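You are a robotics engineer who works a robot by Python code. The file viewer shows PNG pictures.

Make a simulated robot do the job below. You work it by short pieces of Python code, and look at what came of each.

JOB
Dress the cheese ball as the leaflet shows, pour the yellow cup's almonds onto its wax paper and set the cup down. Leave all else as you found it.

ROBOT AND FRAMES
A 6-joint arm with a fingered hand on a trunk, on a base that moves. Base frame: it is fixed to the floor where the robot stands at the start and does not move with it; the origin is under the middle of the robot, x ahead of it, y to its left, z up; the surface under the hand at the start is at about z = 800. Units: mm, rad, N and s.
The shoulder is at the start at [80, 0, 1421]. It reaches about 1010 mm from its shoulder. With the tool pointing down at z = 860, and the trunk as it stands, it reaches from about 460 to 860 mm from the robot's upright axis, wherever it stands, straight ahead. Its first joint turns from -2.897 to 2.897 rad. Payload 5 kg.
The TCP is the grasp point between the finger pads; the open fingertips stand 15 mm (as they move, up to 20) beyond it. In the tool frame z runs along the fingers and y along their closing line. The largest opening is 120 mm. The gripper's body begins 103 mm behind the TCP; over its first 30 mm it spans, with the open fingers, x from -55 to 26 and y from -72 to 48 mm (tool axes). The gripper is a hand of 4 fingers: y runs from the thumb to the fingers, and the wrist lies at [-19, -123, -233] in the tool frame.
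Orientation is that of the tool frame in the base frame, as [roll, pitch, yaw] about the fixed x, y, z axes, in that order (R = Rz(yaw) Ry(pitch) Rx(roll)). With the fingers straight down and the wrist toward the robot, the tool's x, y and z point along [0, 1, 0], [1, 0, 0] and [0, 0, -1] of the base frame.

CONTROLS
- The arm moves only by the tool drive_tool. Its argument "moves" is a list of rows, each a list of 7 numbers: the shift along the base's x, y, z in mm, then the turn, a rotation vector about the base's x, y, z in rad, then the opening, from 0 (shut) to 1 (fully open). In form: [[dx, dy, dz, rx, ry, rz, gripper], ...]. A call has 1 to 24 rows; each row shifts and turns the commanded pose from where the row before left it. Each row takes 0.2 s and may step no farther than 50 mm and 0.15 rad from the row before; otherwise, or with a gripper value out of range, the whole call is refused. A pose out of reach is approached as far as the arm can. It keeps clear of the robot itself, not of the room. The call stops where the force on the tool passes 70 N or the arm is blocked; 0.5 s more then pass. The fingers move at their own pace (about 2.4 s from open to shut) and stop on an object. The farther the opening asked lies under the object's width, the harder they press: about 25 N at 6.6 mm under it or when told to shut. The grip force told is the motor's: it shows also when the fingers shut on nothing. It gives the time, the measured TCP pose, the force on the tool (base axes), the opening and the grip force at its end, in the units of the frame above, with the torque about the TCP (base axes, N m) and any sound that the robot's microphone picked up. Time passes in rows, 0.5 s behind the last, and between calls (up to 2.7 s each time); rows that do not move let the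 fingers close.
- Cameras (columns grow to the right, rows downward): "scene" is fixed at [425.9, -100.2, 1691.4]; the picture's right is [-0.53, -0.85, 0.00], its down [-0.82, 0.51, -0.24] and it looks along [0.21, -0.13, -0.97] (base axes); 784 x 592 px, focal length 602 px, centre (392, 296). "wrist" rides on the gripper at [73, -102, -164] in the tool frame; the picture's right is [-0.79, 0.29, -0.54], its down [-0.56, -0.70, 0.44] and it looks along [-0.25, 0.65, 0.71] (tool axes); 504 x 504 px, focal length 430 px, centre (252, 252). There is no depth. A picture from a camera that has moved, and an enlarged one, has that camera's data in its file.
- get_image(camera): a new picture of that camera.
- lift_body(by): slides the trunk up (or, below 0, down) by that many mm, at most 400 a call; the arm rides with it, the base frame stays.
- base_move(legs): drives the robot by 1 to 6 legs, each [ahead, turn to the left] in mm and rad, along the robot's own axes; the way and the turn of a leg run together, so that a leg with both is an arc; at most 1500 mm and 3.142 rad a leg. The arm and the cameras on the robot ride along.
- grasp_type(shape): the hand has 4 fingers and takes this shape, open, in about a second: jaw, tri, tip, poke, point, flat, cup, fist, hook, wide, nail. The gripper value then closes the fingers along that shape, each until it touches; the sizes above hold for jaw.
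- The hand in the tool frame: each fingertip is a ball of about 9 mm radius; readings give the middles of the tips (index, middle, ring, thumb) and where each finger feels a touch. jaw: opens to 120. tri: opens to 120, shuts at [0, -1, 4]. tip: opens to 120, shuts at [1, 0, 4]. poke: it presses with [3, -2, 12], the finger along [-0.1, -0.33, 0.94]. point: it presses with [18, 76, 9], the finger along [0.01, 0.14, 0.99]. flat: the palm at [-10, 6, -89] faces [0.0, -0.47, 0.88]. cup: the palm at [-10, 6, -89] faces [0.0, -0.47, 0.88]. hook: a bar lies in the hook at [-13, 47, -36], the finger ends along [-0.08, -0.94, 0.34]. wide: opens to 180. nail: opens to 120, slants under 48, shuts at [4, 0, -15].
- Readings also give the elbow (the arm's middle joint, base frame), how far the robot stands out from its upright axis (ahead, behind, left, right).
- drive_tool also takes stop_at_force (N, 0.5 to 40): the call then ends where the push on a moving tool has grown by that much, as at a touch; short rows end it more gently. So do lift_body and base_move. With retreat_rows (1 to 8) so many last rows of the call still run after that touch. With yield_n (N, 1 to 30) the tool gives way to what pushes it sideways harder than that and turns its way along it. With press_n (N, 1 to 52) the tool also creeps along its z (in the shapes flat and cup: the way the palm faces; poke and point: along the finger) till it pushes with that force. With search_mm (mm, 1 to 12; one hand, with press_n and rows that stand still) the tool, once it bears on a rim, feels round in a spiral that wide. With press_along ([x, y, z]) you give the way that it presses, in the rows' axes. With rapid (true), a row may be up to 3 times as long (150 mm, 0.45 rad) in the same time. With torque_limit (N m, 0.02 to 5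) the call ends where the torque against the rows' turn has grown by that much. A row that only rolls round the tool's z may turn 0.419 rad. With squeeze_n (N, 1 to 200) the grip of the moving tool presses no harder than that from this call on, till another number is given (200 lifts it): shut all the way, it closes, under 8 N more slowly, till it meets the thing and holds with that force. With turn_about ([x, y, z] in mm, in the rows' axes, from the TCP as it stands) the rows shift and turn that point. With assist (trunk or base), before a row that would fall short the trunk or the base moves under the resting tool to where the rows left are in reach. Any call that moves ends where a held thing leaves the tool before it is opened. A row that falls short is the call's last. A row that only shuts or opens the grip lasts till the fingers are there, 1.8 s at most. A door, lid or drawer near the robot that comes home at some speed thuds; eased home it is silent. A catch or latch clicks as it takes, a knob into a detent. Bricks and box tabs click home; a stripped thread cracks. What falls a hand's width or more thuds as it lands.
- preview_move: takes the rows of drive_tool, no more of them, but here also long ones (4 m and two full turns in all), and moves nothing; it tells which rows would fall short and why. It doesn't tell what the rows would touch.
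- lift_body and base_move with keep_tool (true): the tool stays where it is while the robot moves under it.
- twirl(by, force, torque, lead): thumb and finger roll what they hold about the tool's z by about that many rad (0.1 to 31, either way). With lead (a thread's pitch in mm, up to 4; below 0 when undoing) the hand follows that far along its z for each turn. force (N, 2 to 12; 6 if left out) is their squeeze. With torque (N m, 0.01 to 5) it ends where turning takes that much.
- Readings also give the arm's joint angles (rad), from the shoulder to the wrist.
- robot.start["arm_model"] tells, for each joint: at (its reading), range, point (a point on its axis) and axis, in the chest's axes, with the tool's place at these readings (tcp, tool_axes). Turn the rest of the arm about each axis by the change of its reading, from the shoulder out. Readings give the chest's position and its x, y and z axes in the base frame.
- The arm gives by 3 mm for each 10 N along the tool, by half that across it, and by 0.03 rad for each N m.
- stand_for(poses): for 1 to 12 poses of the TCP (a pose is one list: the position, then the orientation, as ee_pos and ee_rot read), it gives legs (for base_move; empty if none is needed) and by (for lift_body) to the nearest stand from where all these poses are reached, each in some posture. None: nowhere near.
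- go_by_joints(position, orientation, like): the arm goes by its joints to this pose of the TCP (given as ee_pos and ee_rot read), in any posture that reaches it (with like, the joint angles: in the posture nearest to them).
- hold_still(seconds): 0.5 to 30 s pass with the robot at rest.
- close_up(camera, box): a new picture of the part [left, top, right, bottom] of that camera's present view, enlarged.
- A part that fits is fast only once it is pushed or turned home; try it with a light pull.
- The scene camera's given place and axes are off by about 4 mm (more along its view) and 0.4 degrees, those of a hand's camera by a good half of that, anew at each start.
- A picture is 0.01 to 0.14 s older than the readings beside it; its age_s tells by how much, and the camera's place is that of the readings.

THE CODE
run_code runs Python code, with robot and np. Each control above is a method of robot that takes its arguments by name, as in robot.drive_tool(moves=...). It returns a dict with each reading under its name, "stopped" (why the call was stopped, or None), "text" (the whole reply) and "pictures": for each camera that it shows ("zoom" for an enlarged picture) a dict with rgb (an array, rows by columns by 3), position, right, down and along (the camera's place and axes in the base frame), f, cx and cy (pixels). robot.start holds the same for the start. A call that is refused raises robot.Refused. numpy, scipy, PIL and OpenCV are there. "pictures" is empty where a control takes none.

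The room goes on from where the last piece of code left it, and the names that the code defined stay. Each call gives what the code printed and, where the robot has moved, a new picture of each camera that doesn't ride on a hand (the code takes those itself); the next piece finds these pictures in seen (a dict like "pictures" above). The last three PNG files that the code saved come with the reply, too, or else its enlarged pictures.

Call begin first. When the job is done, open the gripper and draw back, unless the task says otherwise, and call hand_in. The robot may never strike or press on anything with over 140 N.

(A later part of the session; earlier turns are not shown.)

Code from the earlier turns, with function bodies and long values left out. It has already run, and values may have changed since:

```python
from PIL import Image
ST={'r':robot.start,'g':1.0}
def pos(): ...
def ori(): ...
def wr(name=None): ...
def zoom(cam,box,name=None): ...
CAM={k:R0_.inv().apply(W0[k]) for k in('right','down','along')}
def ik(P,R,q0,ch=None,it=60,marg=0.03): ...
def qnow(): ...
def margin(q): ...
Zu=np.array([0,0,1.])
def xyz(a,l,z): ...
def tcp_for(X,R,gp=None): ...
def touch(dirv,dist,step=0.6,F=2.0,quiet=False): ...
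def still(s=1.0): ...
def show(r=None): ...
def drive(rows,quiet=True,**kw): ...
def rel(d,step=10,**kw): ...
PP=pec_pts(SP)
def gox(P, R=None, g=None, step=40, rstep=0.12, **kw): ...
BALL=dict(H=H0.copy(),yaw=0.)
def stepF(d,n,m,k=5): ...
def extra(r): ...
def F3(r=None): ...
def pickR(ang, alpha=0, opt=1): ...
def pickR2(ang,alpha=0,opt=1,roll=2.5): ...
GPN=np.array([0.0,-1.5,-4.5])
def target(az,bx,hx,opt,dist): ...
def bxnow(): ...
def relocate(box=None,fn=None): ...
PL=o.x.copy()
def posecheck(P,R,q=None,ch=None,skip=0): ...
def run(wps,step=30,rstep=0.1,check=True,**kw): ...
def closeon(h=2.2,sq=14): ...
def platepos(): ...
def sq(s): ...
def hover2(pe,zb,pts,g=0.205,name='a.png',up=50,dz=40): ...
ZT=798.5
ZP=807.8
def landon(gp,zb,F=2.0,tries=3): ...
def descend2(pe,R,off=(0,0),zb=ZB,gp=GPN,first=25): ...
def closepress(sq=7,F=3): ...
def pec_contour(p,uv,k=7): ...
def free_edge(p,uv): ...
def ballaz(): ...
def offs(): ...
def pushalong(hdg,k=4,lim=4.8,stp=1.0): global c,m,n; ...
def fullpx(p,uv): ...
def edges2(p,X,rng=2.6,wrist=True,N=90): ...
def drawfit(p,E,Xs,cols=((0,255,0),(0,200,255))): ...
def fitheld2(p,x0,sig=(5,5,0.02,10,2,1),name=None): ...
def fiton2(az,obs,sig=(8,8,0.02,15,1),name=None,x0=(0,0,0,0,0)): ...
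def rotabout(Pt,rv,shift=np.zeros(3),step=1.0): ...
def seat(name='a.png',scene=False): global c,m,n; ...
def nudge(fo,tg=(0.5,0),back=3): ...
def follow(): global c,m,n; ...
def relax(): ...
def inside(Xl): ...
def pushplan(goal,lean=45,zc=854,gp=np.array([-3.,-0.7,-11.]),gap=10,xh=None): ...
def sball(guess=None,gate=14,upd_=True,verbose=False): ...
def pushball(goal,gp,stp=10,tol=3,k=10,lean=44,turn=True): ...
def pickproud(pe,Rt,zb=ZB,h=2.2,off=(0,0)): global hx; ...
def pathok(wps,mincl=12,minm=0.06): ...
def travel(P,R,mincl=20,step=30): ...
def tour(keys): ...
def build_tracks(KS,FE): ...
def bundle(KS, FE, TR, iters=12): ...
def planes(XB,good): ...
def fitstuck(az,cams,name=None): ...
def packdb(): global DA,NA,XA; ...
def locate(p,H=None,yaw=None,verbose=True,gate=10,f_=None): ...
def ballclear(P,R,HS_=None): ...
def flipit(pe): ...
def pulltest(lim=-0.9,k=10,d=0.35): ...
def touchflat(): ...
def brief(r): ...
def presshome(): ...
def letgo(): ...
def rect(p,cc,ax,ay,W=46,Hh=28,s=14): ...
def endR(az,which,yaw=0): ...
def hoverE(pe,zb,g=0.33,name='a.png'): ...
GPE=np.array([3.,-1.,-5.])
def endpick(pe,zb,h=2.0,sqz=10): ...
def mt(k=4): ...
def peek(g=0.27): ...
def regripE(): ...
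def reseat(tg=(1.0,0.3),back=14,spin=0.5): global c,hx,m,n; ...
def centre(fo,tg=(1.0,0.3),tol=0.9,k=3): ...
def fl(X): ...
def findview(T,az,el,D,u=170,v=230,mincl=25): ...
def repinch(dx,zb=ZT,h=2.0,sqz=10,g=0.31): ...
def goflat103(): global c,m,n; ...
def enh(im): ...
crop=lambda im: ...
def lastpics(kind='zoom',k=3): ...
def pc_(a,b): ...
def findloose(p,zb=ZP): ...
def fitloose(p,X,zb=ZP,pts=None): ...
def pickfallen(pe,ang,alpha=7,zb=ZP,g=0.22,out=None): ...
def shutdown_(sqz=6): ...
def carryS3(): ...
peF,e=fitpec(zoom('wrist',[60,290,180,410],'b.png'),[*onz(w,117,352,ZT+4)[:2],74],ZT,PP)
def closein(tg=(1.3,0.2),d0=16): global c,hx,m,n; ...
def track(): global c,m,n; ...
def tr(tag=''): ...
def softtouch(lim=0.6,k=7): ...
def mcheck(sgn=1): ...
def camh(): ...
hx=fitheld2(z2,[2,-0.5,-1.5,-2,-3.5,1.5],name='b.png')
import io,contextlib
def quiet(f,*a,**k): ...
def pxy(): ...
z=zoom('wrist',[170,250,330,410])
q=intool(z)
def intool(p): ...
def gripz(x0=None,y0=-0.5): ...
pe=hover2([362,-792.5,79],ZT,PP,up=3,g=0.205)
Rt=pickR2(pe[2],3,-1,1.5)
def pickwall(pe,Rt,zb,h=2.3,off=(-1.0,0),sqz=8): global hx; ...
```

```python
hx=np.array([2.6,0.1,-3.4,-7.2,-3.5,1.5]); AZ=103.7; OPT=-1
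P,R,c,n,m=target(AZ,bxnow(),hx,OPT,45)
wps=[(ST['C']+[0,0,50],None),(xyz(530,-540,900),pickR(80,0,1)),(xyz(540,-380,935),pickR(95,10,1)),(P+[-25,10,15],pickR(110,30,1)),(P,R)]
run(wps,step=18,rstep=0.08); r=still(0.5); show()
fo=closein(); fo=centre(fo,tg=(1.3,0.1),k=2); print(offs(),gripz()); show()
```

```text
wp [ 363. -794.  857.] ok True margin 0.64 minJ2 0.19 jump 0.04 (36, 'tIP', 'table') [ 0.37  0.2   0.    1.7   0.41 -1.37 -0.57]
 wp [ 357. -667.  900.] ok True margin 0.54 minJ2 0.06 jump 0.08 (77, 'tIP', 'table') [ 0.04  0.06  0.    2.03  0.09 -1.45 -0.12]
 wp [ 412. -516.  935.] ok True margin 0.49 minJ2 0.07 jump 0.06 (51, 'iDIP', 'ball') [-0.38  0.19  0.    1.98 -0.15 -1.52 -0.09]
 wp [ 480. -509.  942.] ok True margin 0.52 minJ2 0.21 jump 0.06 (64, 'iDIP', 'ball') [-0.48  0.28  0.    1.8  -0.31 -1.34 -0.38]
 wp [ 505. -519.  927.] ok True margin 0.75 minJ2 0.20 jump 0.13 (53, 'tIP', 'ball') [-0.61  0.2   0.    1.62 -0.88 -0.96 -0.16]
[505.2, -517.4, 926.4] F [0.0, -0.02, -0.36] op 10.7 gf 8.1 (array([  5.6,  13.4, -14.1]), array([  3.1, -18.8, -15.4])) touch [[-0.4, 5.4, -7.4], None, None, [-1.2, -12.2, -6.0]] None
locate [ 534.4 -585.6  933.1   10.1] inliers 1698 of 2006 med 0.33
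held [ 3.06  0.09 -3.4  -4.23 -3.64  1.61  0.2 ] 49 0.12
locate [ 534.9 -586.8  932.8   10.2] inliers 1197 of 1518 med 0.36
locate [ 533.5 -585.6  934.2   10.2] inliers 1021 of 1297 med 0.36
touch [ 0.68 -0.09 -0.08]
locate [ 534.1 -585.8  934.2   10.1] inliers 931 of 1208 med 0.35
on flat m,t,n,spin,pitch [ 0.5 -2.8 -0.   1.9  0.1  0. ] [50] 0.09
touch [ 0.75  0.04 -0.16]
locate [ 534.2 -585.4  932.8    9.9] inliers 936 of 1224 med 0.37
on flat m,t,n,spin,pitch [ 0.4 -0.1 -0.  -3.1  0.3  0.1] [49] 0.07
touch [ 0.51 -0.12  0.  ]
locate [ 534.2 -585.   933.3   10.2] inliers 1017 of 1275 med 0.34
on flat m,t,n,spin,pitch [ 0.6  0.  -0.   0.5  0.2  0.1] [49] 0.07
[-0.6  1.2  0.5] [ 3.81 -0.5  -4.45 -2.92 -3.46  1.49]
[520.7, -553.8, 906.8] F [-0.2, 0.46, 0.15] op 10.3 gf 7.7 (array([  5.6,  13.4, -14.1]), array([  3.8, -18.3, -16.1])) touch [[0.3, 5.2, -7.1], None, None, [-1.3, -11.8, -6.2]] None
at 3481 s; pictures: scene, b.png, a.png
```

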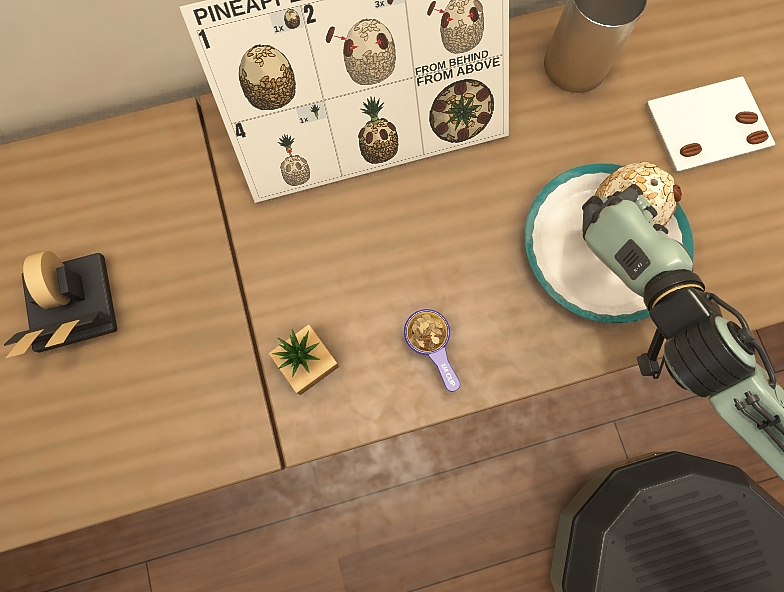

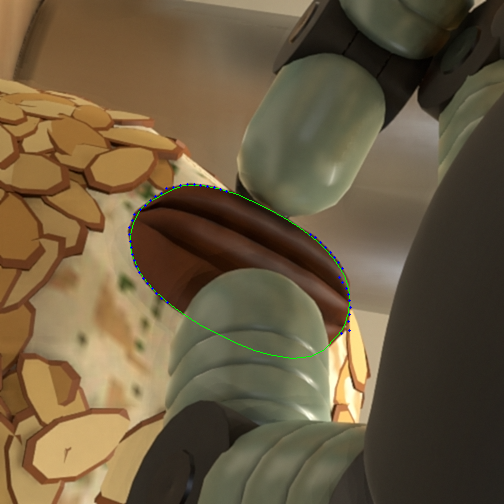

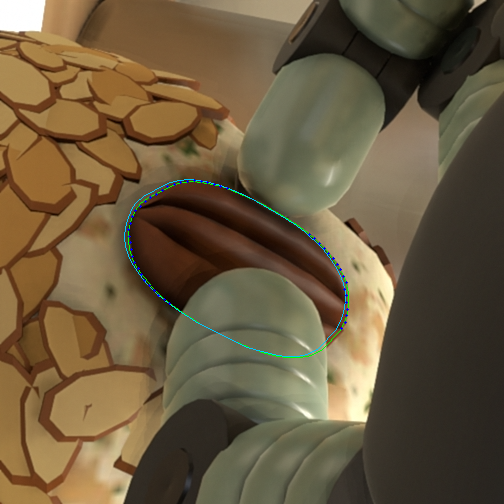

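```python
def ramp(tg,it=12,mx=0.7,lat=0.8,stop=None):
    t=np.cross(n,m); f3=F3()
    for i in range(it):
        e=np.array(tg)-f3
        if abs(e[0])<0.6 and np.all(np.abs(e[1:])<lat): break
        d=np.clip(e/np.array([2.5,5,5]),-mx,mx)*(np.abs(e)>np.array([0.4,0.4,0.4]))
        f3,r=stepF(-(d[0]*n+d[1]*m+d[2]*t),n,m,5); o=track(); g_=gripz(hx)
        print('  ',d.round(1),'F',f3.round(1),'op',r['opening'],'pose',o[0],'cam',o[2],'grip',g_[[0,2,3]])
    return f3
sq(7); TR={'fo':fo,'hq':hx}; tr('start')
f3=ramp((3,0.2,0),it=5); f3=ramp((6.2,0.6,0),it=12)
```

```text
start F [ 0.72  0.55 -0.04] op 10.3 gf 7.2 pose [0.6 0.1 0.7] cam [ 161.1  -62.8 -102.3]
   [ 0.7 -0.   0. ] F [ 1.5 -1.4 -0. ] op 10.3 pose [ 0.6 -0.2  1.4] cam [ 160.6  -62.7 -102. ] grip [ 3.76 -4.49 -3.7 ]
   [0.6 0.3 0. ] F [ 2.8 -0.9 -0.1] op 10.7 pose [ 0.6 -0.2  1.1] cam [ 160.8  -63.2 -100.6] grip [ 3.76 -4.6  -4.04]
   [0.  0.2 0. ] F [ 2.8 -0.5 -0.3] op 10.7 pose [ 0.6 -0.2  1.1] cam [ 160.8  -63.2 -100.5] grip [ 3.76 -4.6  -4.03]
   [0.7 0.2 0. ] F [ 3.5 -0.6  0. ] op 10.8 pose [ 0.6 -0.2  0.8] cam [ 160.8  -63.3 -100.5] grip [ 3.75 -4.61 -4.02]
   [ 0.7  0.2 -0. ] F [ 4.3  0.7 -0.3] op 11.0 pose [ 0.6 -0.2  1.1] cam [ 160.6  -63.4 -100.5] grip [ 3.68 -4.64 -4.1 ]
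   [ 0.7 -0.   0. ] F [ 5.1 -0.2  0. ] op 11.3 pose [ 0.7 -0.2  1.1] cam [ 160.   -63.5 -101.2] grip [ 3.65 -4.94 -3.92]
   [ 0.5  0.2 -0. ] F [ 6.1  0.5 -0.3] op 11.4 pose [ 0.6 -0.2  1. ] cam [160.3 -63.6 -99.8] grip [ 3.51 -5.26 -4.12]
at 3491 s; pictures: scene, 3689_zoom.png, 3690_zoom.png, 3691_zoom.png
```

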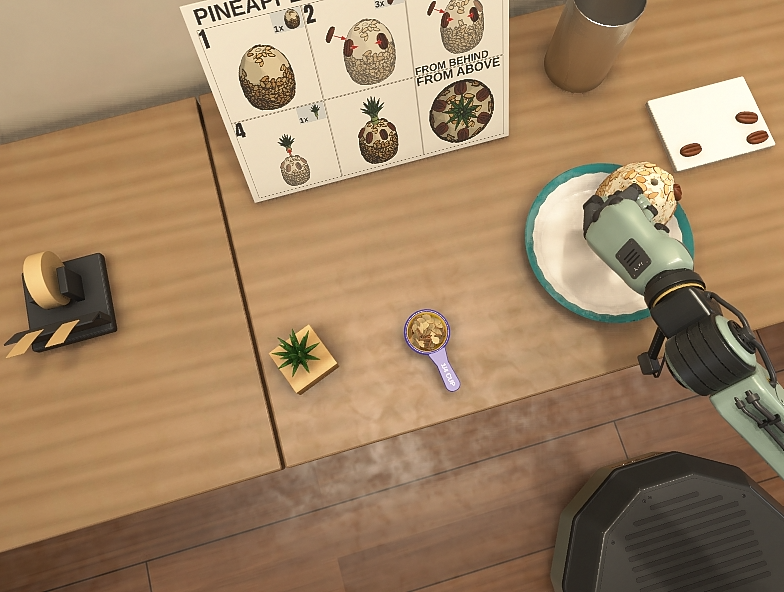

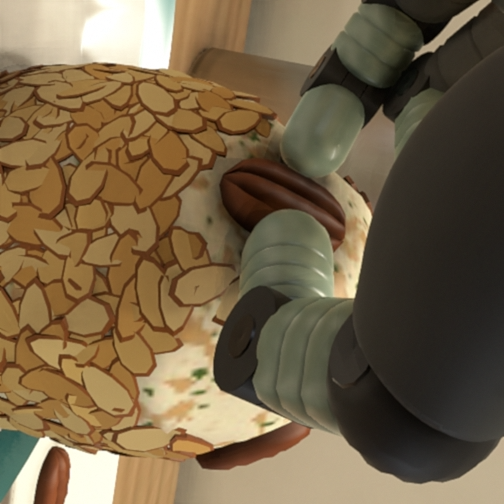

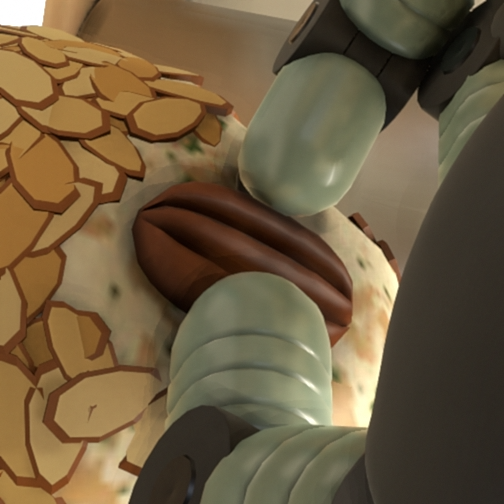

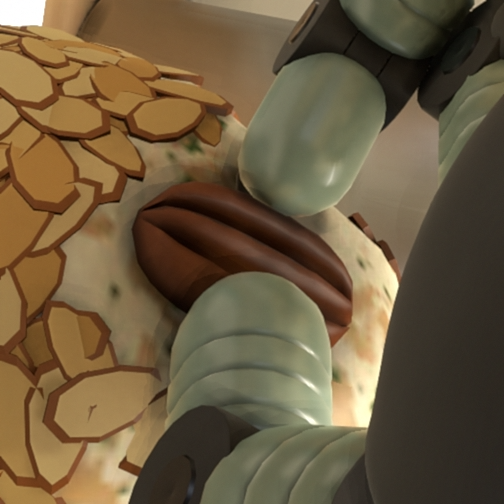

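```python
def st_(s_,hold=1.0):
    r=drive([[0,0,0,0,0,0,0]]*3,squeeze_n=s_); r=still(hold); o=track(); g_=gripz(hx)
    print('  s',s_,'F',F3().round(1),'op',r['opening'],'gf',r['grip_force'],'pose',o[0],'cam',o[2],'grip',g_[[0,2,3]],r.get('touch')); return g_[2]
r=still(2)
for s_ in (6,5.2,4.5):
    st_(s_)
    if F3()[0]<5.2: f3=ramp((6.0,0.5,0),it=4)
```

```text
s 6 F [ 4.5  0.  -0.2] op 11.9 gf 5.6 pose [ 0.6 -0.2  1. ] cam [160.2 -64.  -99.4] grip [ 3.19 -5.86 -3.88] [[-0.7, 5.3, -7.3], None, None, [-0.8, -11.5, -7.4]]
   [0.6 0.1 0. ] F [ 5.   0.  -0.2] op 11.9 pose [ 0.6 -0.2  0.9] cam [160.2 -64.1 -99.1] grip [ 3.18 -5.85 -3.94]
   [0.4 0.1 0. ] F [ 4.8  0.1 -0.4] op 11.9 pose [ 0.6 -0.2  0.9] cam [160.2 -64.  -99.3] grip [ 3.18 -5.78 -3.61]
   [0.5 0.  0. ] F [ 5.   0.1 -0.4] op 11.9 pose [ 0.6 -0.2  1. ] cam [160.1 -64.  -99.3] grip [ 3.19 -5.86 -3.97]
   [0.4 0.1 0.1] F [ 5.8 -0.2 -0.2] op 12.2 pose [ 0.7 -0.2  0.6] cam [ 159.7  -64.2 -100.1] grip [ 3.25 -5.95 -3.57]
  s 5.2 F [ 5.9 -0.3 -0.2] op 12.2 gf 5.5 pose [ 0.7 -0.3  0.6] cam [159.7 -64.2 -99.7] grip [ 3.25 -5.93 -3.88] [[-1.0, 6.6, -8.3], None, None, [-0.9, -11.9, -8.1]]
  s 4.5 F [ 5.1  0.1 -0.5] op 12.4 gf 4.7 pose [ 0.7 -0.2  0.7] cam [160.1 -64.3 -98.5] grip [ 3.58 -6.26 -4.4 ] [[-0.6, 6.0, -8.1], None, None, [-0.6, -12.1, -8.6]]
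   [0.3 0.1 0.1] F [ 5.4  1.9 -0.8] op 12.4 pose [ 0.7 -0.2  0.7] cam [160.1 -64.5 -98.3] grip [ 3.51 -6.25 -4.36]
   [ 0.2 -0.3  0.2] F [ 5.1  2.  -0.8] op 12.4 pose [ 0.6 -0.3  0.7] cam [160.1 -64.5 -98.2] grip [ 3.53 -6.26 -4.39]
   [ 0.4 -0.3  0.2] F [ 5.5  0.1 -0.8] op 12.4 pose [ 0.7 -0.3  0.6] cam [159.7 -63.6 -99.1] grip [ 3.59 -6.33 -3.89]
   [0.2 0.1 0.2] F [ 5.   0.1 -0.3] op 12.4 pose [ 0.7 -0.2  0.7] cam [160.7 -64.6 -97.2] grip [ 3.62 -6.32 -4.34]
at 3509 s; pictures: scene, 3738_zoom.png, 3739_zoom.png, 3740_zoom.png
```

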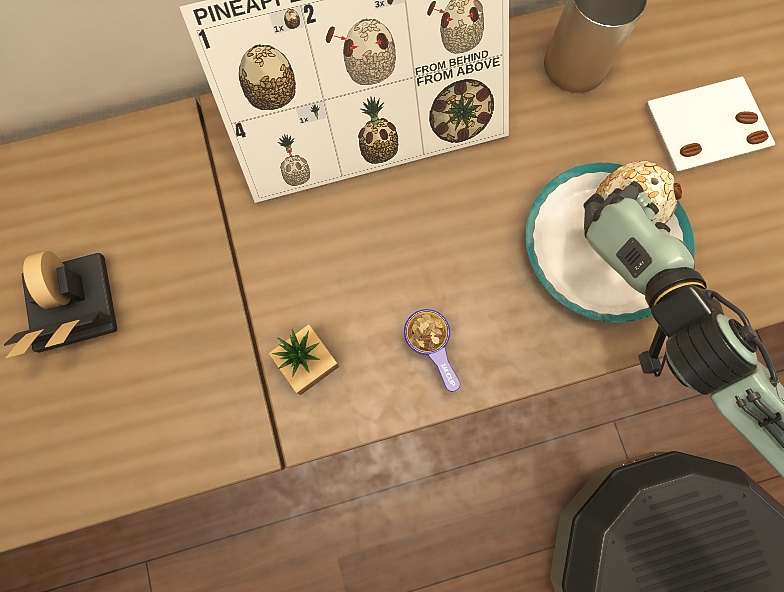

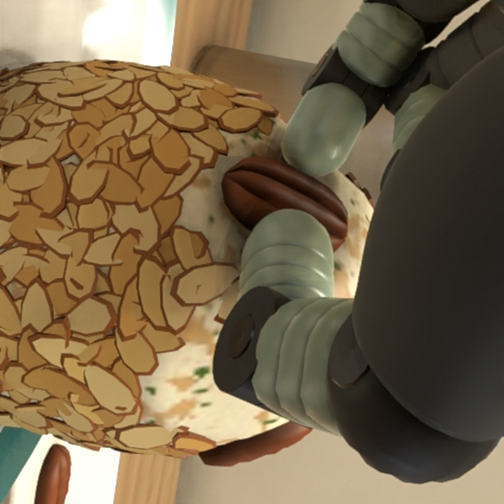

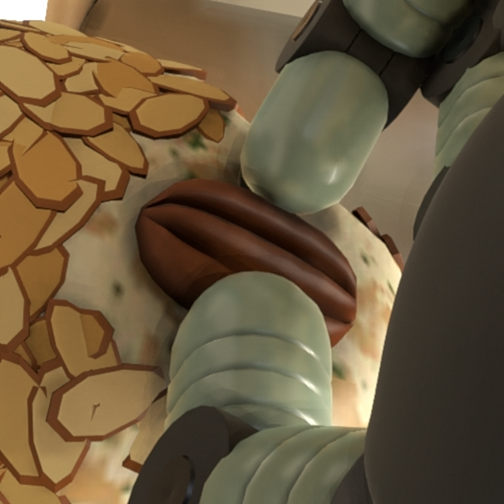

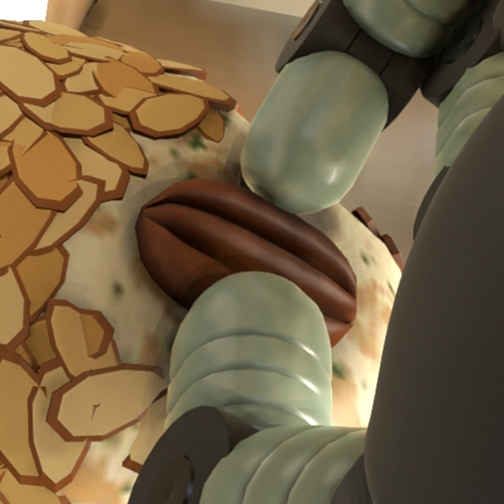

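```python
r=still(2)
for s_ in (3.7,3.0,2.3,1.7,1.3,1.0): st_(s_)
print(platepos())
```

```text
s 3.7 F [ 4.9  0.  -0.4] op 12.2 gf 3.8 pose [ 0.6 -0.2  0.9] cam [161.2 -65.  -96.4] grip [ 3.43 -6.29 -4.79] [[0.4, 6.4, -7.2], None, None, [2.2, -12.1, -8.1]]
  s 3.0 F [ 4.6  0.  -0.7] op 12.2 gf 3.3 pose [ 0.6 -0.3  0.4] cam [161.3 -65.1 -95.9] grip [ 3.43 -6.3  -4.85] [[0.0, 6.3, -7.2], None, None, [1.4, -11.7, -8.2]]
  s 2.3 F [ 4.1  0.  -0.3] op 12.8 gf 1.8 pose [ 0.6 -0.3  0.4] cam [160.6 -65.2 -96.6] grip [ 3.43 -7.01 -4.8 ] [[0.6, 5.6, -8.3], None, None, [0.4, -11.6, -10.3]]
  s 1.7 F [ 4.4  0.  -0.4] op 12.8 gf 1.8 pose [ 0.6 -0.2  0.6] cam [160.8 -65.2 -96.6] grip [ 3.37 -6.84 -4.41] [[-0.2, 7.2, -8.1], None, None, [2.2, -11.8, -9.8]]
  s 1.3 F [ 4.8  0.2 -0.5] op 11.9 gf 1.9 pose [ 0.6 -0.3  0.5] cam [160.9 -65.3 -96.6] grip [ 3.28 -6.76 -4.5 ] [[1.1, 6.8, -6.5], None, None, [2.2, -11.8, -10.1]]
  s 1.0 F [ 4.2  0.2 -0.7] op 13.2 gf 0.9 pose [ 0.6 -0.3  0.5] cam [160.6 -64.9 -97.2] grip [ 3.45 -7.4  -4.46] [[1.7, 7.1, -7.7], None, None, [1.9, -11.4, -9.7]]
[ 510.  -539.2]
at 3522 s; pictures: scene, 3771_zoom.png, 3772_zoom.png, 3773_zoom.png
```

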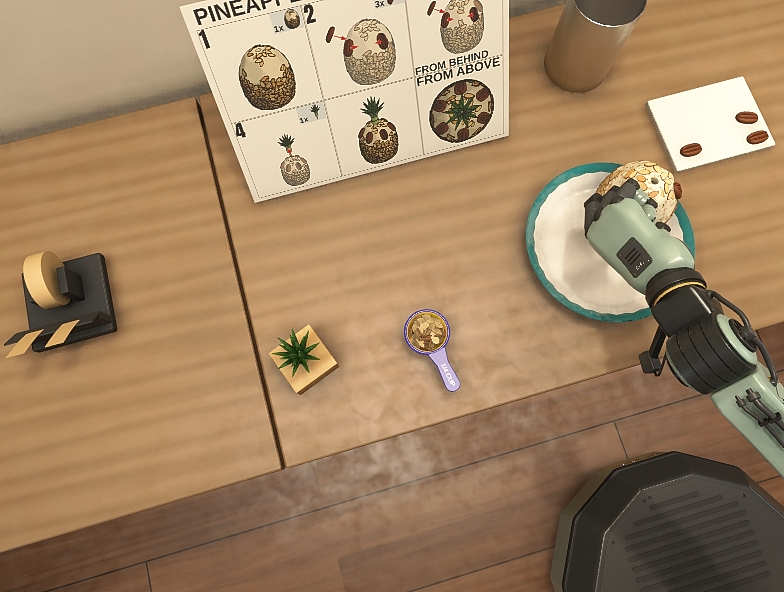

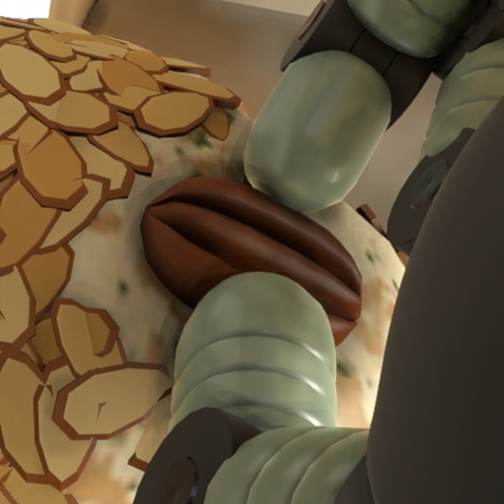

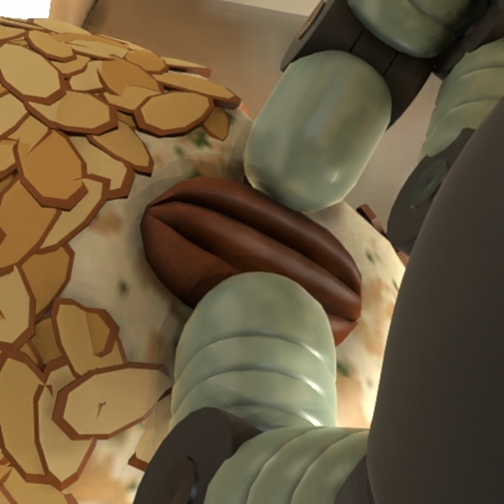

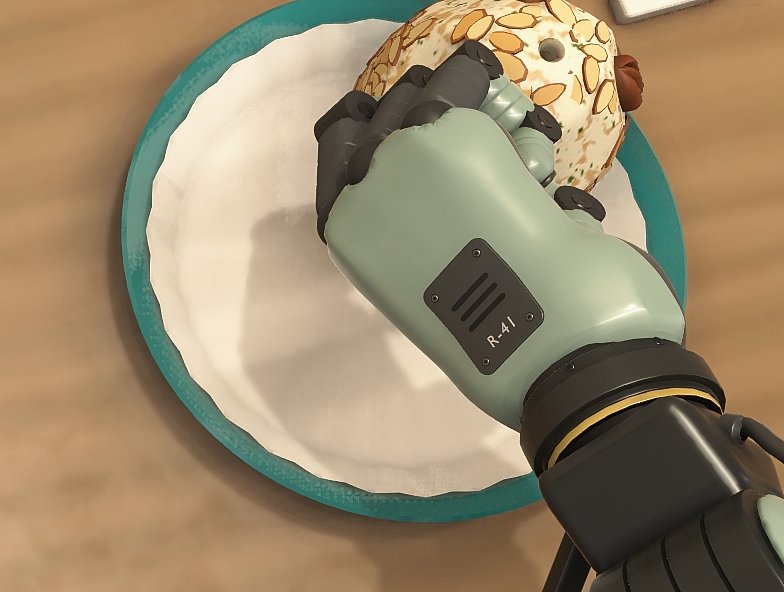

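```python
r=drive([[0,0,0,0,0,0,0.17]]*5); r=still(1); show(); z1=zoom('wrist',[170,250,330,410])
r=drive([[0,0,0,0,0,0,0.24]]*4); r=still(1); show(); z2=zoom('wrist',[170,250,330,410])
Image.fromarray(np.hstack([z1['rgb'],z2['rgb']])).save('a.png'); print(extra(r))
```

```text
[522.1, -558.9, 905.2] F [0.06, -0.05, -0.05] op 21.3 gf 0.1 (array([  4.9,  19.9, -14.9]), array([  3.3, -20.9, -16.2])) touch None None
[522.1, -558.9, 905.2] F [-0.22, 0.16, -0.28] op 28.6 gf 0.1 (array([  3.4,  24.3, -14.1]), array([  3.3, -23.9, -17. ])) touch None None
[]
at 3528 s; pictures: scene, a.png
```

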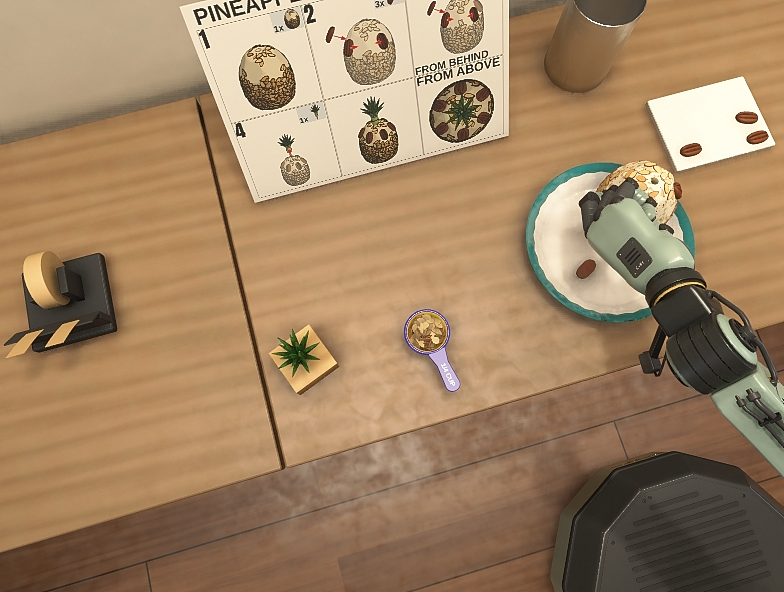

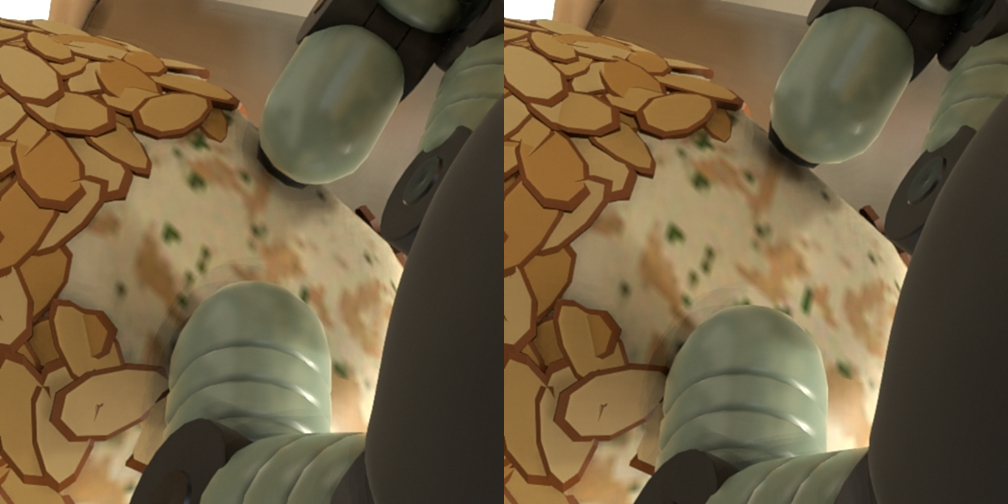

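```python
r=rel(n*25,step=5); r=rel(n*30+Zu*20,step=10); r=still(0.5); PL[:2]=platepos(); z,x=relocate()
Rv=pickR2(130,8,1,2); Pv=tcp_for([455,-470,ZP+95],Rv,GPN)+Rv.apply([-5,-25,0]); print(ballclear(Pv,Rv)); run([(Pv,Rv)],step=15,rstep=0.08); r=still(0.5)
p=wr('a.png'); L=findloose(p); print(L)
pe,e=fitloose(p,min(L,key=lambda a:np.linalg.norm(a[0][:2]-[490,-470]))[0]); pe[2]%=180; print(pe,e)
for ang in (pe[2],pe[2]+15,pe[2]-15):
  for alpha in (0,7,14):
    R=pickR2(ang,alpha,1,1.5); P=tcp_for([pe[0],pe[1],ZP],R,GPE)
    q,ok=ik(P,R,qnow()); print(round(ang%360),alpha,ballclear(P,R),ok,round(margin(q),2),posecheck(P,R,q),q[1].round(2))
```

```text
locate [ 535.8 -587.4  934.8   12.2] inliers 2014 of 2297 med 0.29
(61, 'x16')
 wp [ 441. -489.  898.] ok True margin 0.59 minJ2 0.20 jump 0.15 (56, 'ring', 'ball') [-0.24  0.24  0.    1.77  0.36 -1.42 -0.73]
[(array([ 493.3, -484.8,  812.8]), array([218., 345.]))]
[ 493.306 -486.79   101.726] 1.8626174096338888
102 0 (-2, 'ringMCP') True 0.95 (-6, 'ringMCP', 'ball') 0.3
102 7 (5, 'ring') True 0.97 (3, 'ring', 'ball') 0.28
102 14 (11, 'ring') True 0.98 (6, 'tIP', 'plate') 0.28
117 0 (8, 'palm') True 0.9 (2, 'palm', 'ball') 0.34
117 7 (15, 'ring') True 0.95 (7, 'tIP', 'plate') 0.31
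117 14 (20, 'ring') True 0.99 (6, 'tIP', 'plate') 0.28
87 0 (-11, 'ringMCP') True 0.95 (-15, 'ringMCP', 'ball') 0.28
87 7 (-3, 'x16') True 0.93 (-5, 'ringMCP', 'ball') 0.29
87 14 (2, 'x16') True 0.9 (2, 'ring', 'ball') 0.31
at 3534 s; pictures: scene, a.png
```

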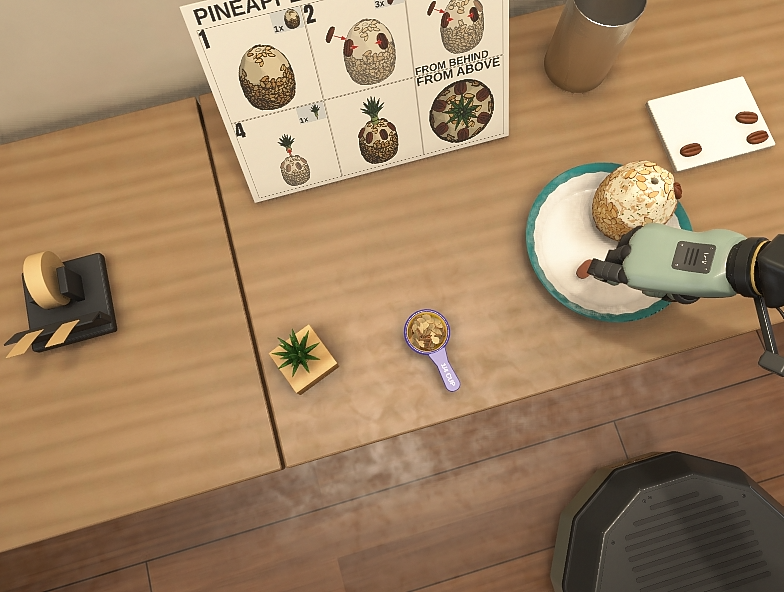

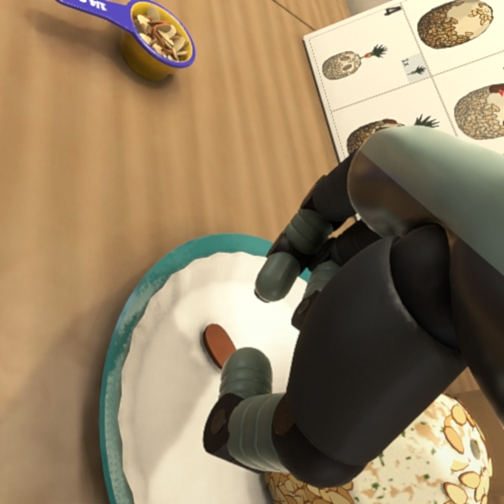

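```python
Rv=pickR2(112,10,1,2); Pv=tcp_for([492,-482,ZP+95],Rv,GPN)+Rv.apply([-12,-22,0]); print(ballclear(Pv,Rv)); run([(Pv,Rv)],step=12,rstep=0.08); r=still(0.5)
p=wr('b.png'); pe,e=fitloose(p,np.array([493,-485,812.])); pe[2]%=180; print(pe,e)
assert e<0.5
ang=max(pe[2],114); print(ballclear(tcp_for([pe[0],pe[1],ZP],pickR2(ang,8,1,1.5),GPE),pickR2(ang,8,1,1.5)))
tz=pickfallen(pe,ang,alpha=8,g=0.23)
```

```text
(32, 'x16')
 wp [ 478. -501.  900.] ok True margin 0.62 minJ2 0.24 jump 0.08 (30, 'ring', 'ball') [-0.31  0.28  0.    1.73  0.1  -1.31 -0.41]
[ 495.56  -487.394  102.637] 0.13742926074015638
(13, 'ring')
 wp [ 492. -473.  898.] ok True margin 0.70 minJ2 0.30 jump 0.04 (38, 'ring', 'ball') [-0.35  0.33  0.    1.66  0.12 -1.31 -0.39]
 wp [ 496. -487.  843.] ok True margin 0.75 minJ2 0.31 jump 0.05 (15, 'ring', 'ball') [-0.32  0.31  0.    1.52  0.14 -1.16 -0.44]
[498.7, -491.5, 803.9] F [-0.45, -0.17, 1.29] op 28.3 gf 0.0 (array([  3.1,  22.6, -15.6]), array([  3.3, -23.9, -17. ])) touch [[8.5, 18.1, -4.9], None, None, None] None
tool point z 808.2739863478445
(array([ 496.85 , -488.034,  104.19 ]), np.float64(0.6838651735642047)) [ 494.845 -487.611  808.274]
at 3548 s; pictures: scene, b.png, a.png
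```

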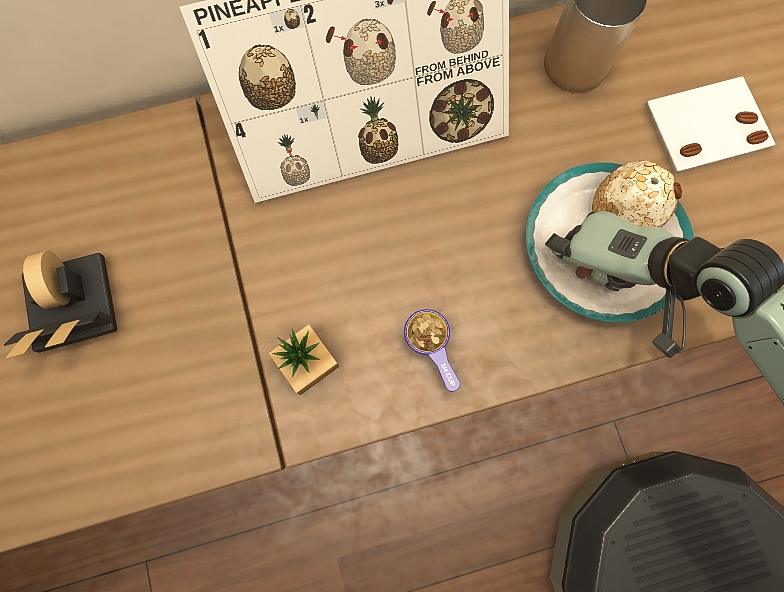

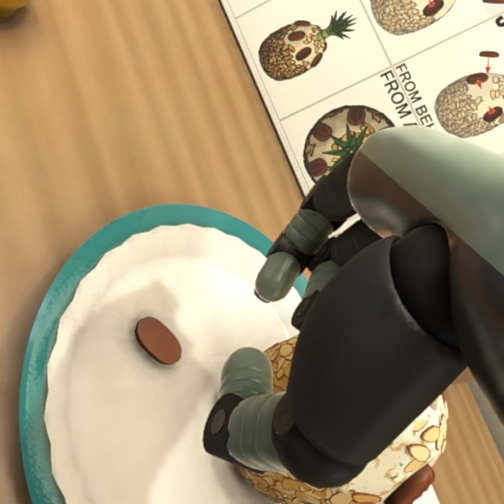

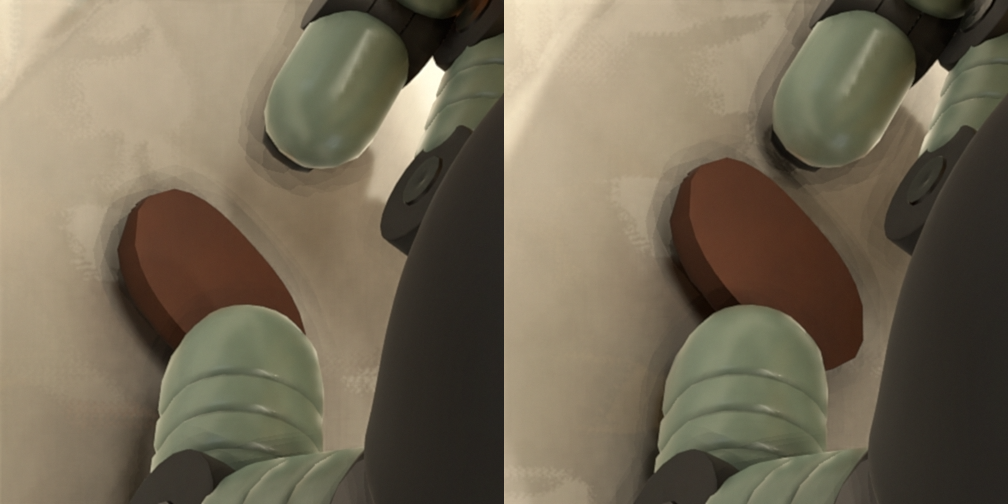

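```python
shutdown_()
assert ST['r']['opening']>11.5 and ST['r']['grip_force']>4.5
def carryto(a_,l_):
    o=ST['C']-BALL['H']; o[2]=0; o/=np.linalg.norm(o)
    r=gox(ST['C']+[0,0,25]+o*3,step=5); r=gox(ST['C']+[0,0,35]+o*12,step=6); r=still(0.5)
    Rs=pickR2(74,7,1,1.5)
    run([(xyz(560,-330,885),pickR(110,5,1)),(xyz(520,-400,880),pickR(100,7,1)),(xyz(525,-490,875),pickR(90,7,1)),(xyz(540,-570,850),Rs),(xyz(a_,l_,830),Rs)],step=12,rstep=0.06); r=still(0.5); show()
    gp_=np.array([3.,-1.5,-5.5])
    r=gox(tcp_for(xyz(a_,l_,ZT+8),Rs,gp_),Rs,step=4); r=touch([0,0,-1],14,step=0.6,F=1.8,quiet=True); r=still(0.5); tz=(pos()+ori().apply(gp_))[2]; print(tz)
    if tz>ZT+3: r=touch([0,0,-1],10,step=0.6,F=1.8,quiet=True)
    r=drive([[0,0,0,0,0,0,0.22]]*4); r=rel([0,0,14],step=4)
carryto(570,-650); r=rel([0,0,25],step=10)
pe=hover2(peF,ZT,PP,up=8,g=0.205)
```

```text
[499.5, -491.8, 801.7] F [-0.46, 0.07, 2.73] op 14.9 gf 6.0 (array([  4.9,  14. , -15.9]), array([  3.5, -19. , -17. ])) touch [[5.7, 8.4, -14.1], None, None, [3.2, -11.8, -15.1]] None
[499.5, -491.9, 814.2] F [-0.05, -0.02, -0.17] op 14.3 gf 6.2 (array([  4.1,  14. , -15.8]), array([  3.5, -19. , -17. ])) touch [[5.3, 8.0, -15.1], None, None, [2.8, -13.0, -14.2]] None
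 wp [ 445. -474.  885.] ok True margin 0.65 minJ2 0.23 jump 0.06 (35, 'ring', 'ball') [-0.35  0.23  0.    1.77  0.1  -1.36 -0.3 ]
 wp [ 387. -530.  880.] ok True margin 0.61 minJ2 0.07 jump 0.05 (44, 'ring', 'ball') [-0.29  0.07  0.    1.96  0.   -1.37 -0.21]
 wp [ 366. -618.  875.] ok True margin 0.57 minJ2 0.03 jump 0.05 (49, 'iPIP', 'ball') [-0.11  0.03  0.    1.99  0.01 -1.37 -0.21]
 wp [ 358. -699.  850.] ok True margin 0.59 minJ2 0.02 jump 0.04 (48, 'iDIP', 'plate') [ 0.01  0.02  0.    1.92 -0.09 -1.26 -0.06]
 wp [ 365. -784.  830.] ok True margin 0.68 minJ2 0.04 jump 0.05 (42, 'tIP', 'table') [ 0.2   0.1   0.    1.76  0.04 -1.18 -0.25]
[365.2, -785.5, 831.1] F [0.1, -0.14, -0.08] op 13.1 gf 6.2 (array([  4.1,  14. , -15.8]), array([  3.3, -19.6, -15.5])) touch [[5.5, 7.5, -14.4], None, None, [3.1, -11.3, -13.9]] None
799.3565042122442
 wp [ 272. -882.  842.] ok True margin 0.63 minJ2 0.10 jump 0.07 (48, 'tIP', 'table') [ 0.6   0.14  0.    1.76  0.39 -1.38 -0.64]
 wp [ 272. -882.  834.] ok True margin 0.65 minJ2 0.13 jump 0.02 (47, 'iDIP', 'table') [ 0.6   0.13  0.    1.74  0.39 -1.36 -0.65]
pecan [ 283.678 -861.847   76.522] 0.17615361005500818
at 3582 s; pictures: scene, b.png, a.png
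```

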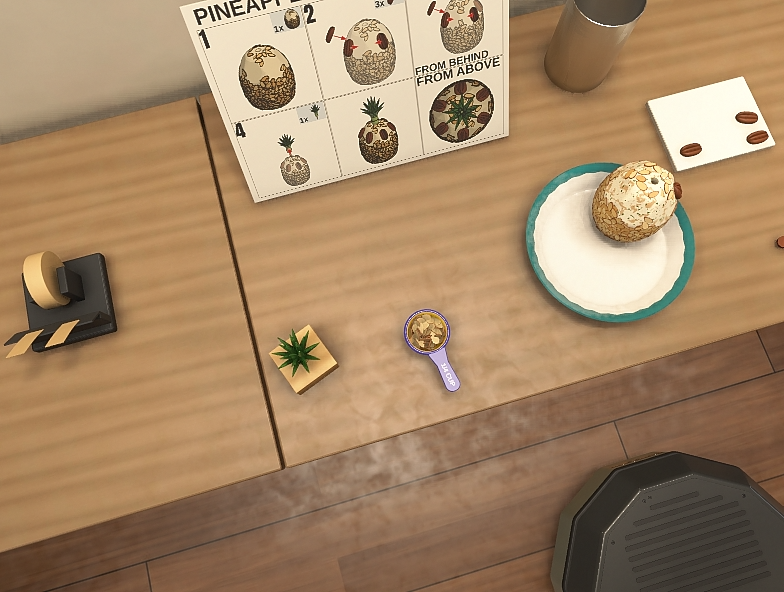

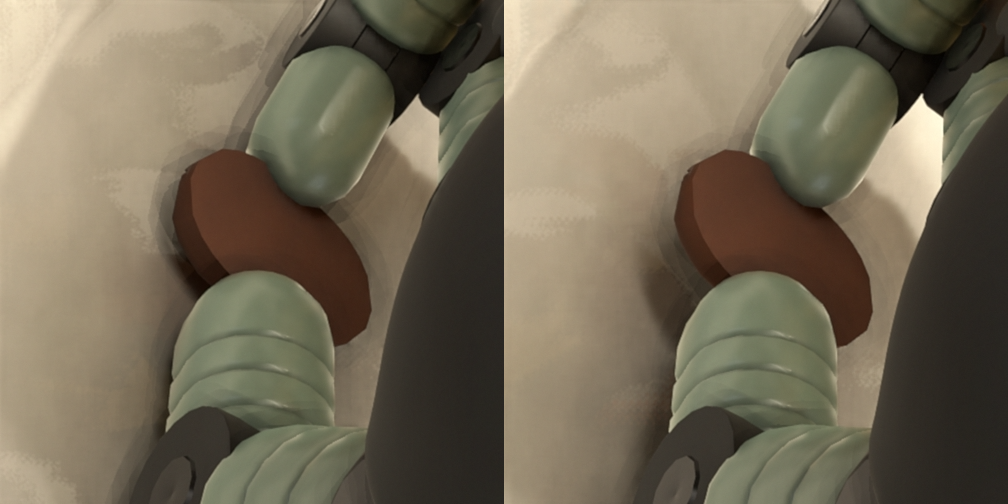

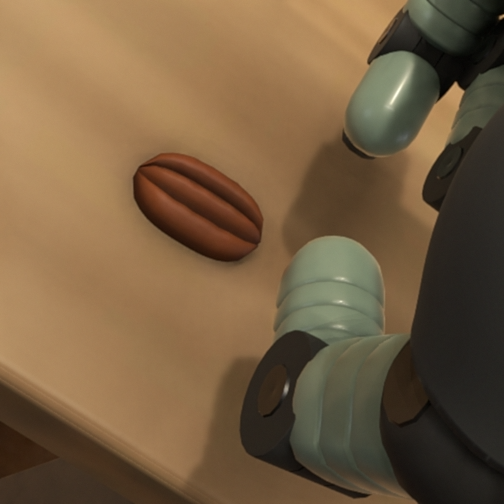

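```python
Rt=pickR2(pe[2],3,-1,1.5); pickwall(pe,Rt,ZT,h=2.3)
g1=gripz(); hx=np.array([g1[0]-0.4,0.1,g1[2]+0.9,g1[3],-3.5,1.5]); AZ=103.7; OPT=-1
P,R,c,n,m=target(AZ,bxnow(),hx,OPT,45)
wps=[(ST['C']+[0,0,55],None),(xyz(530,-540,900),pickR(80,0,1)),(xyz(540,-380,935),pickR(95,10,1)),(P+[-25,10,15],pickR(110,30,1)),(P,R)]
run(wps,step=18,rstep=0.08); r=still(0.5); show()
CORR=np.array([0.5,1.2])
fo=closein(); fo=centre(fo,tg=(1.3,0.2),k=3); print(offs(),gripz(),ballaz(),BALL); show()
```

```text
[285.1, -863.9, 794.5] F [0.33, -0.04, 0.73] op 25.8 gf 0.0 (array([  3.9,  21.9, -15.3]), array([  3.2, -23.2, -17.1])) touch [None, None, None, [1.6, -21.1, -7.2]] None
[285.1, -863.9, 794.9] F [-0.04, -0.1, 1.0] op 25.3 gf 0.1 (array([  3.9,  21.9, -15.3]), array([  3.6, -23.7, -16. ])) touch [None, None, None, [-1.0, -17.6, -5.8]] None
[285.1, -863.7, 794.5] F [-0.15, 0.28, 1.1] op 25.3 gf 0.1 (array([  3.9,  21.9, -15.3]), array([  2.9, -22.4, -16.6])) touch [None, None, None, [0.8, -19.8, -7.3]] None
tool point z 798.9646010527736
down [ 1.21 -0.5  -5.77 -1.56 -3.52  1.51] [ 285.1 -863.7  794.5]
[284.3, -863.9, 795.3] F [-0.74, -0.07, 0.28] op 10.9 gf 6.9 (array([  5. ,  13. , -13.3]), array([  3.1, -18.9, -15.8])) touch [[-0.9, 7.1, -6.9], None, None, [-0.6, -11.3, -6.9]] None
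[284.2, -863.9, 795.7] F [-0.23, -0.39, 1.49] op 10.6 gf 8.1 (array([  5. ,  13. , -13.3]), array([  3.1, -18.9, -15.8])) touch [[-0.4, 7.1, -6.2], None, None, [-1.5, -11.5, -6.7]] None
[285.2, -864.3, 805.4] F [0.06, -0.18, -0.09] op 10.0 gf 8.1 (array([  5. ,  13. , -13.3]), array([  3.1, -18.9, -15.8])) touch [[-0.9, 6.9, -5.9], None, None, [-1.0, -11.7, -5.7]] None
held [ 2.71 -0.5  -5.5  -5.14 -3.5   1.5 ]
held [ 1.17  1.64 -2.   -4.88 -3.45  1.51  0.43] 39 0.12
 wp [ 285. -863.  861.] ok True margin 0.60 minJ2 0.11 jump 0.05 (38, 'tIP', 'table') [ 0.57  0.13  0.    1.81  0.4  -1.41 -0.55]
 wp [ 357. -667.  900.] ok True margin 0.53 minJ2 0.05 jump 0.06 (79, 'tIP', 'table') [ 0.04  0.06  0.    2.03  0.09 -1.45 -0.13]
 wp [ 412. -516.  935.] ok True margin 0.49 minJ2 0.07 jump 0.06 (52, 'iDIP', 'ball') [-0.38  0.18  0.    1.99 -0.14 -1.52 -0.09]
 wp [ 479. -511.  944.] ok True margin 0.52 minJ2 0.20 jump 0.06 (64, 'iDIP', 'ball') [-0.47  0.27  0.    1.82 -0.31 -1.34 -0.39]
 wp [ 504. -521.  929.] ok True margin 0.74 minJ2 0.18 jump 0.12 (53, 'tIP', 'ball') [-0.59  0.18  0.    1.66 -0.8  -0.94 -0.27]
[502.6, -520.4, 927.1] F [-0.22, 0.21, -0.53] op 10.4 gf 7.9 (array([  5. ,  13. , -13.3]), array([  4.5, -18.3, -15.9])) touch [[-1.1, 7.6, -7.2], None, None, [-0.6, -11.9, -5.9]] None
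locate [ 536.4 -586.8  932.1   12.1] inliers 1778 of 2094 med 0.32
held [ 2.36  0.09 -4.61 -3.6  -3.82  1.59  0.14] 48 0.1
locate [ 535.8 -587.5  933.3   12.1] inliers 1169 of 1492 med 0.34
locate [ 535.7 -587.1  932.9   12.1] inliers 1108 of 1484 med 0.35
touch [ 0.76  0.15 -0.11]
locate [ 535.4 -587.3  933.7   12.1] inliers 903 of 1198 med 0.35
on flat m,t,n,spin,pitch [ 1.1  2.  -0.  -1.6  0.1  0.1] [48] 0.11
touch [ 0.63 -0.03  0.38]
locate [ 534.7 -588.   933.2   11.9] inliers 972 of 1230 med 0.35
on flat m,t,n,spin,pitch [ 1.2 -0.4 -0.   0.7  0.2  0.1] [48] 0.11
[0.1 1.2 3. ] [ 2.71 -0.5  -5.19 -3.35 -3.46  1.49] (54.7, 296.8) {'H': array([ 534.702, -588.015,  933.154]), 'yaw': np.float64(11.912308791467195)}
[522.7, -556.1, 905.6] F [0.1, 0.67, 0.29] op 10.2 gf 8.2 (array([  5. ,  13. , -13.3]), array([  4.2, -19.4, -16.4])) touch [[-0.5, 6.5, -6.5], None, None, [-1.0, -11.4, -5.9]] None
at 3627 s; pictures: scene, b.png, a.png
```

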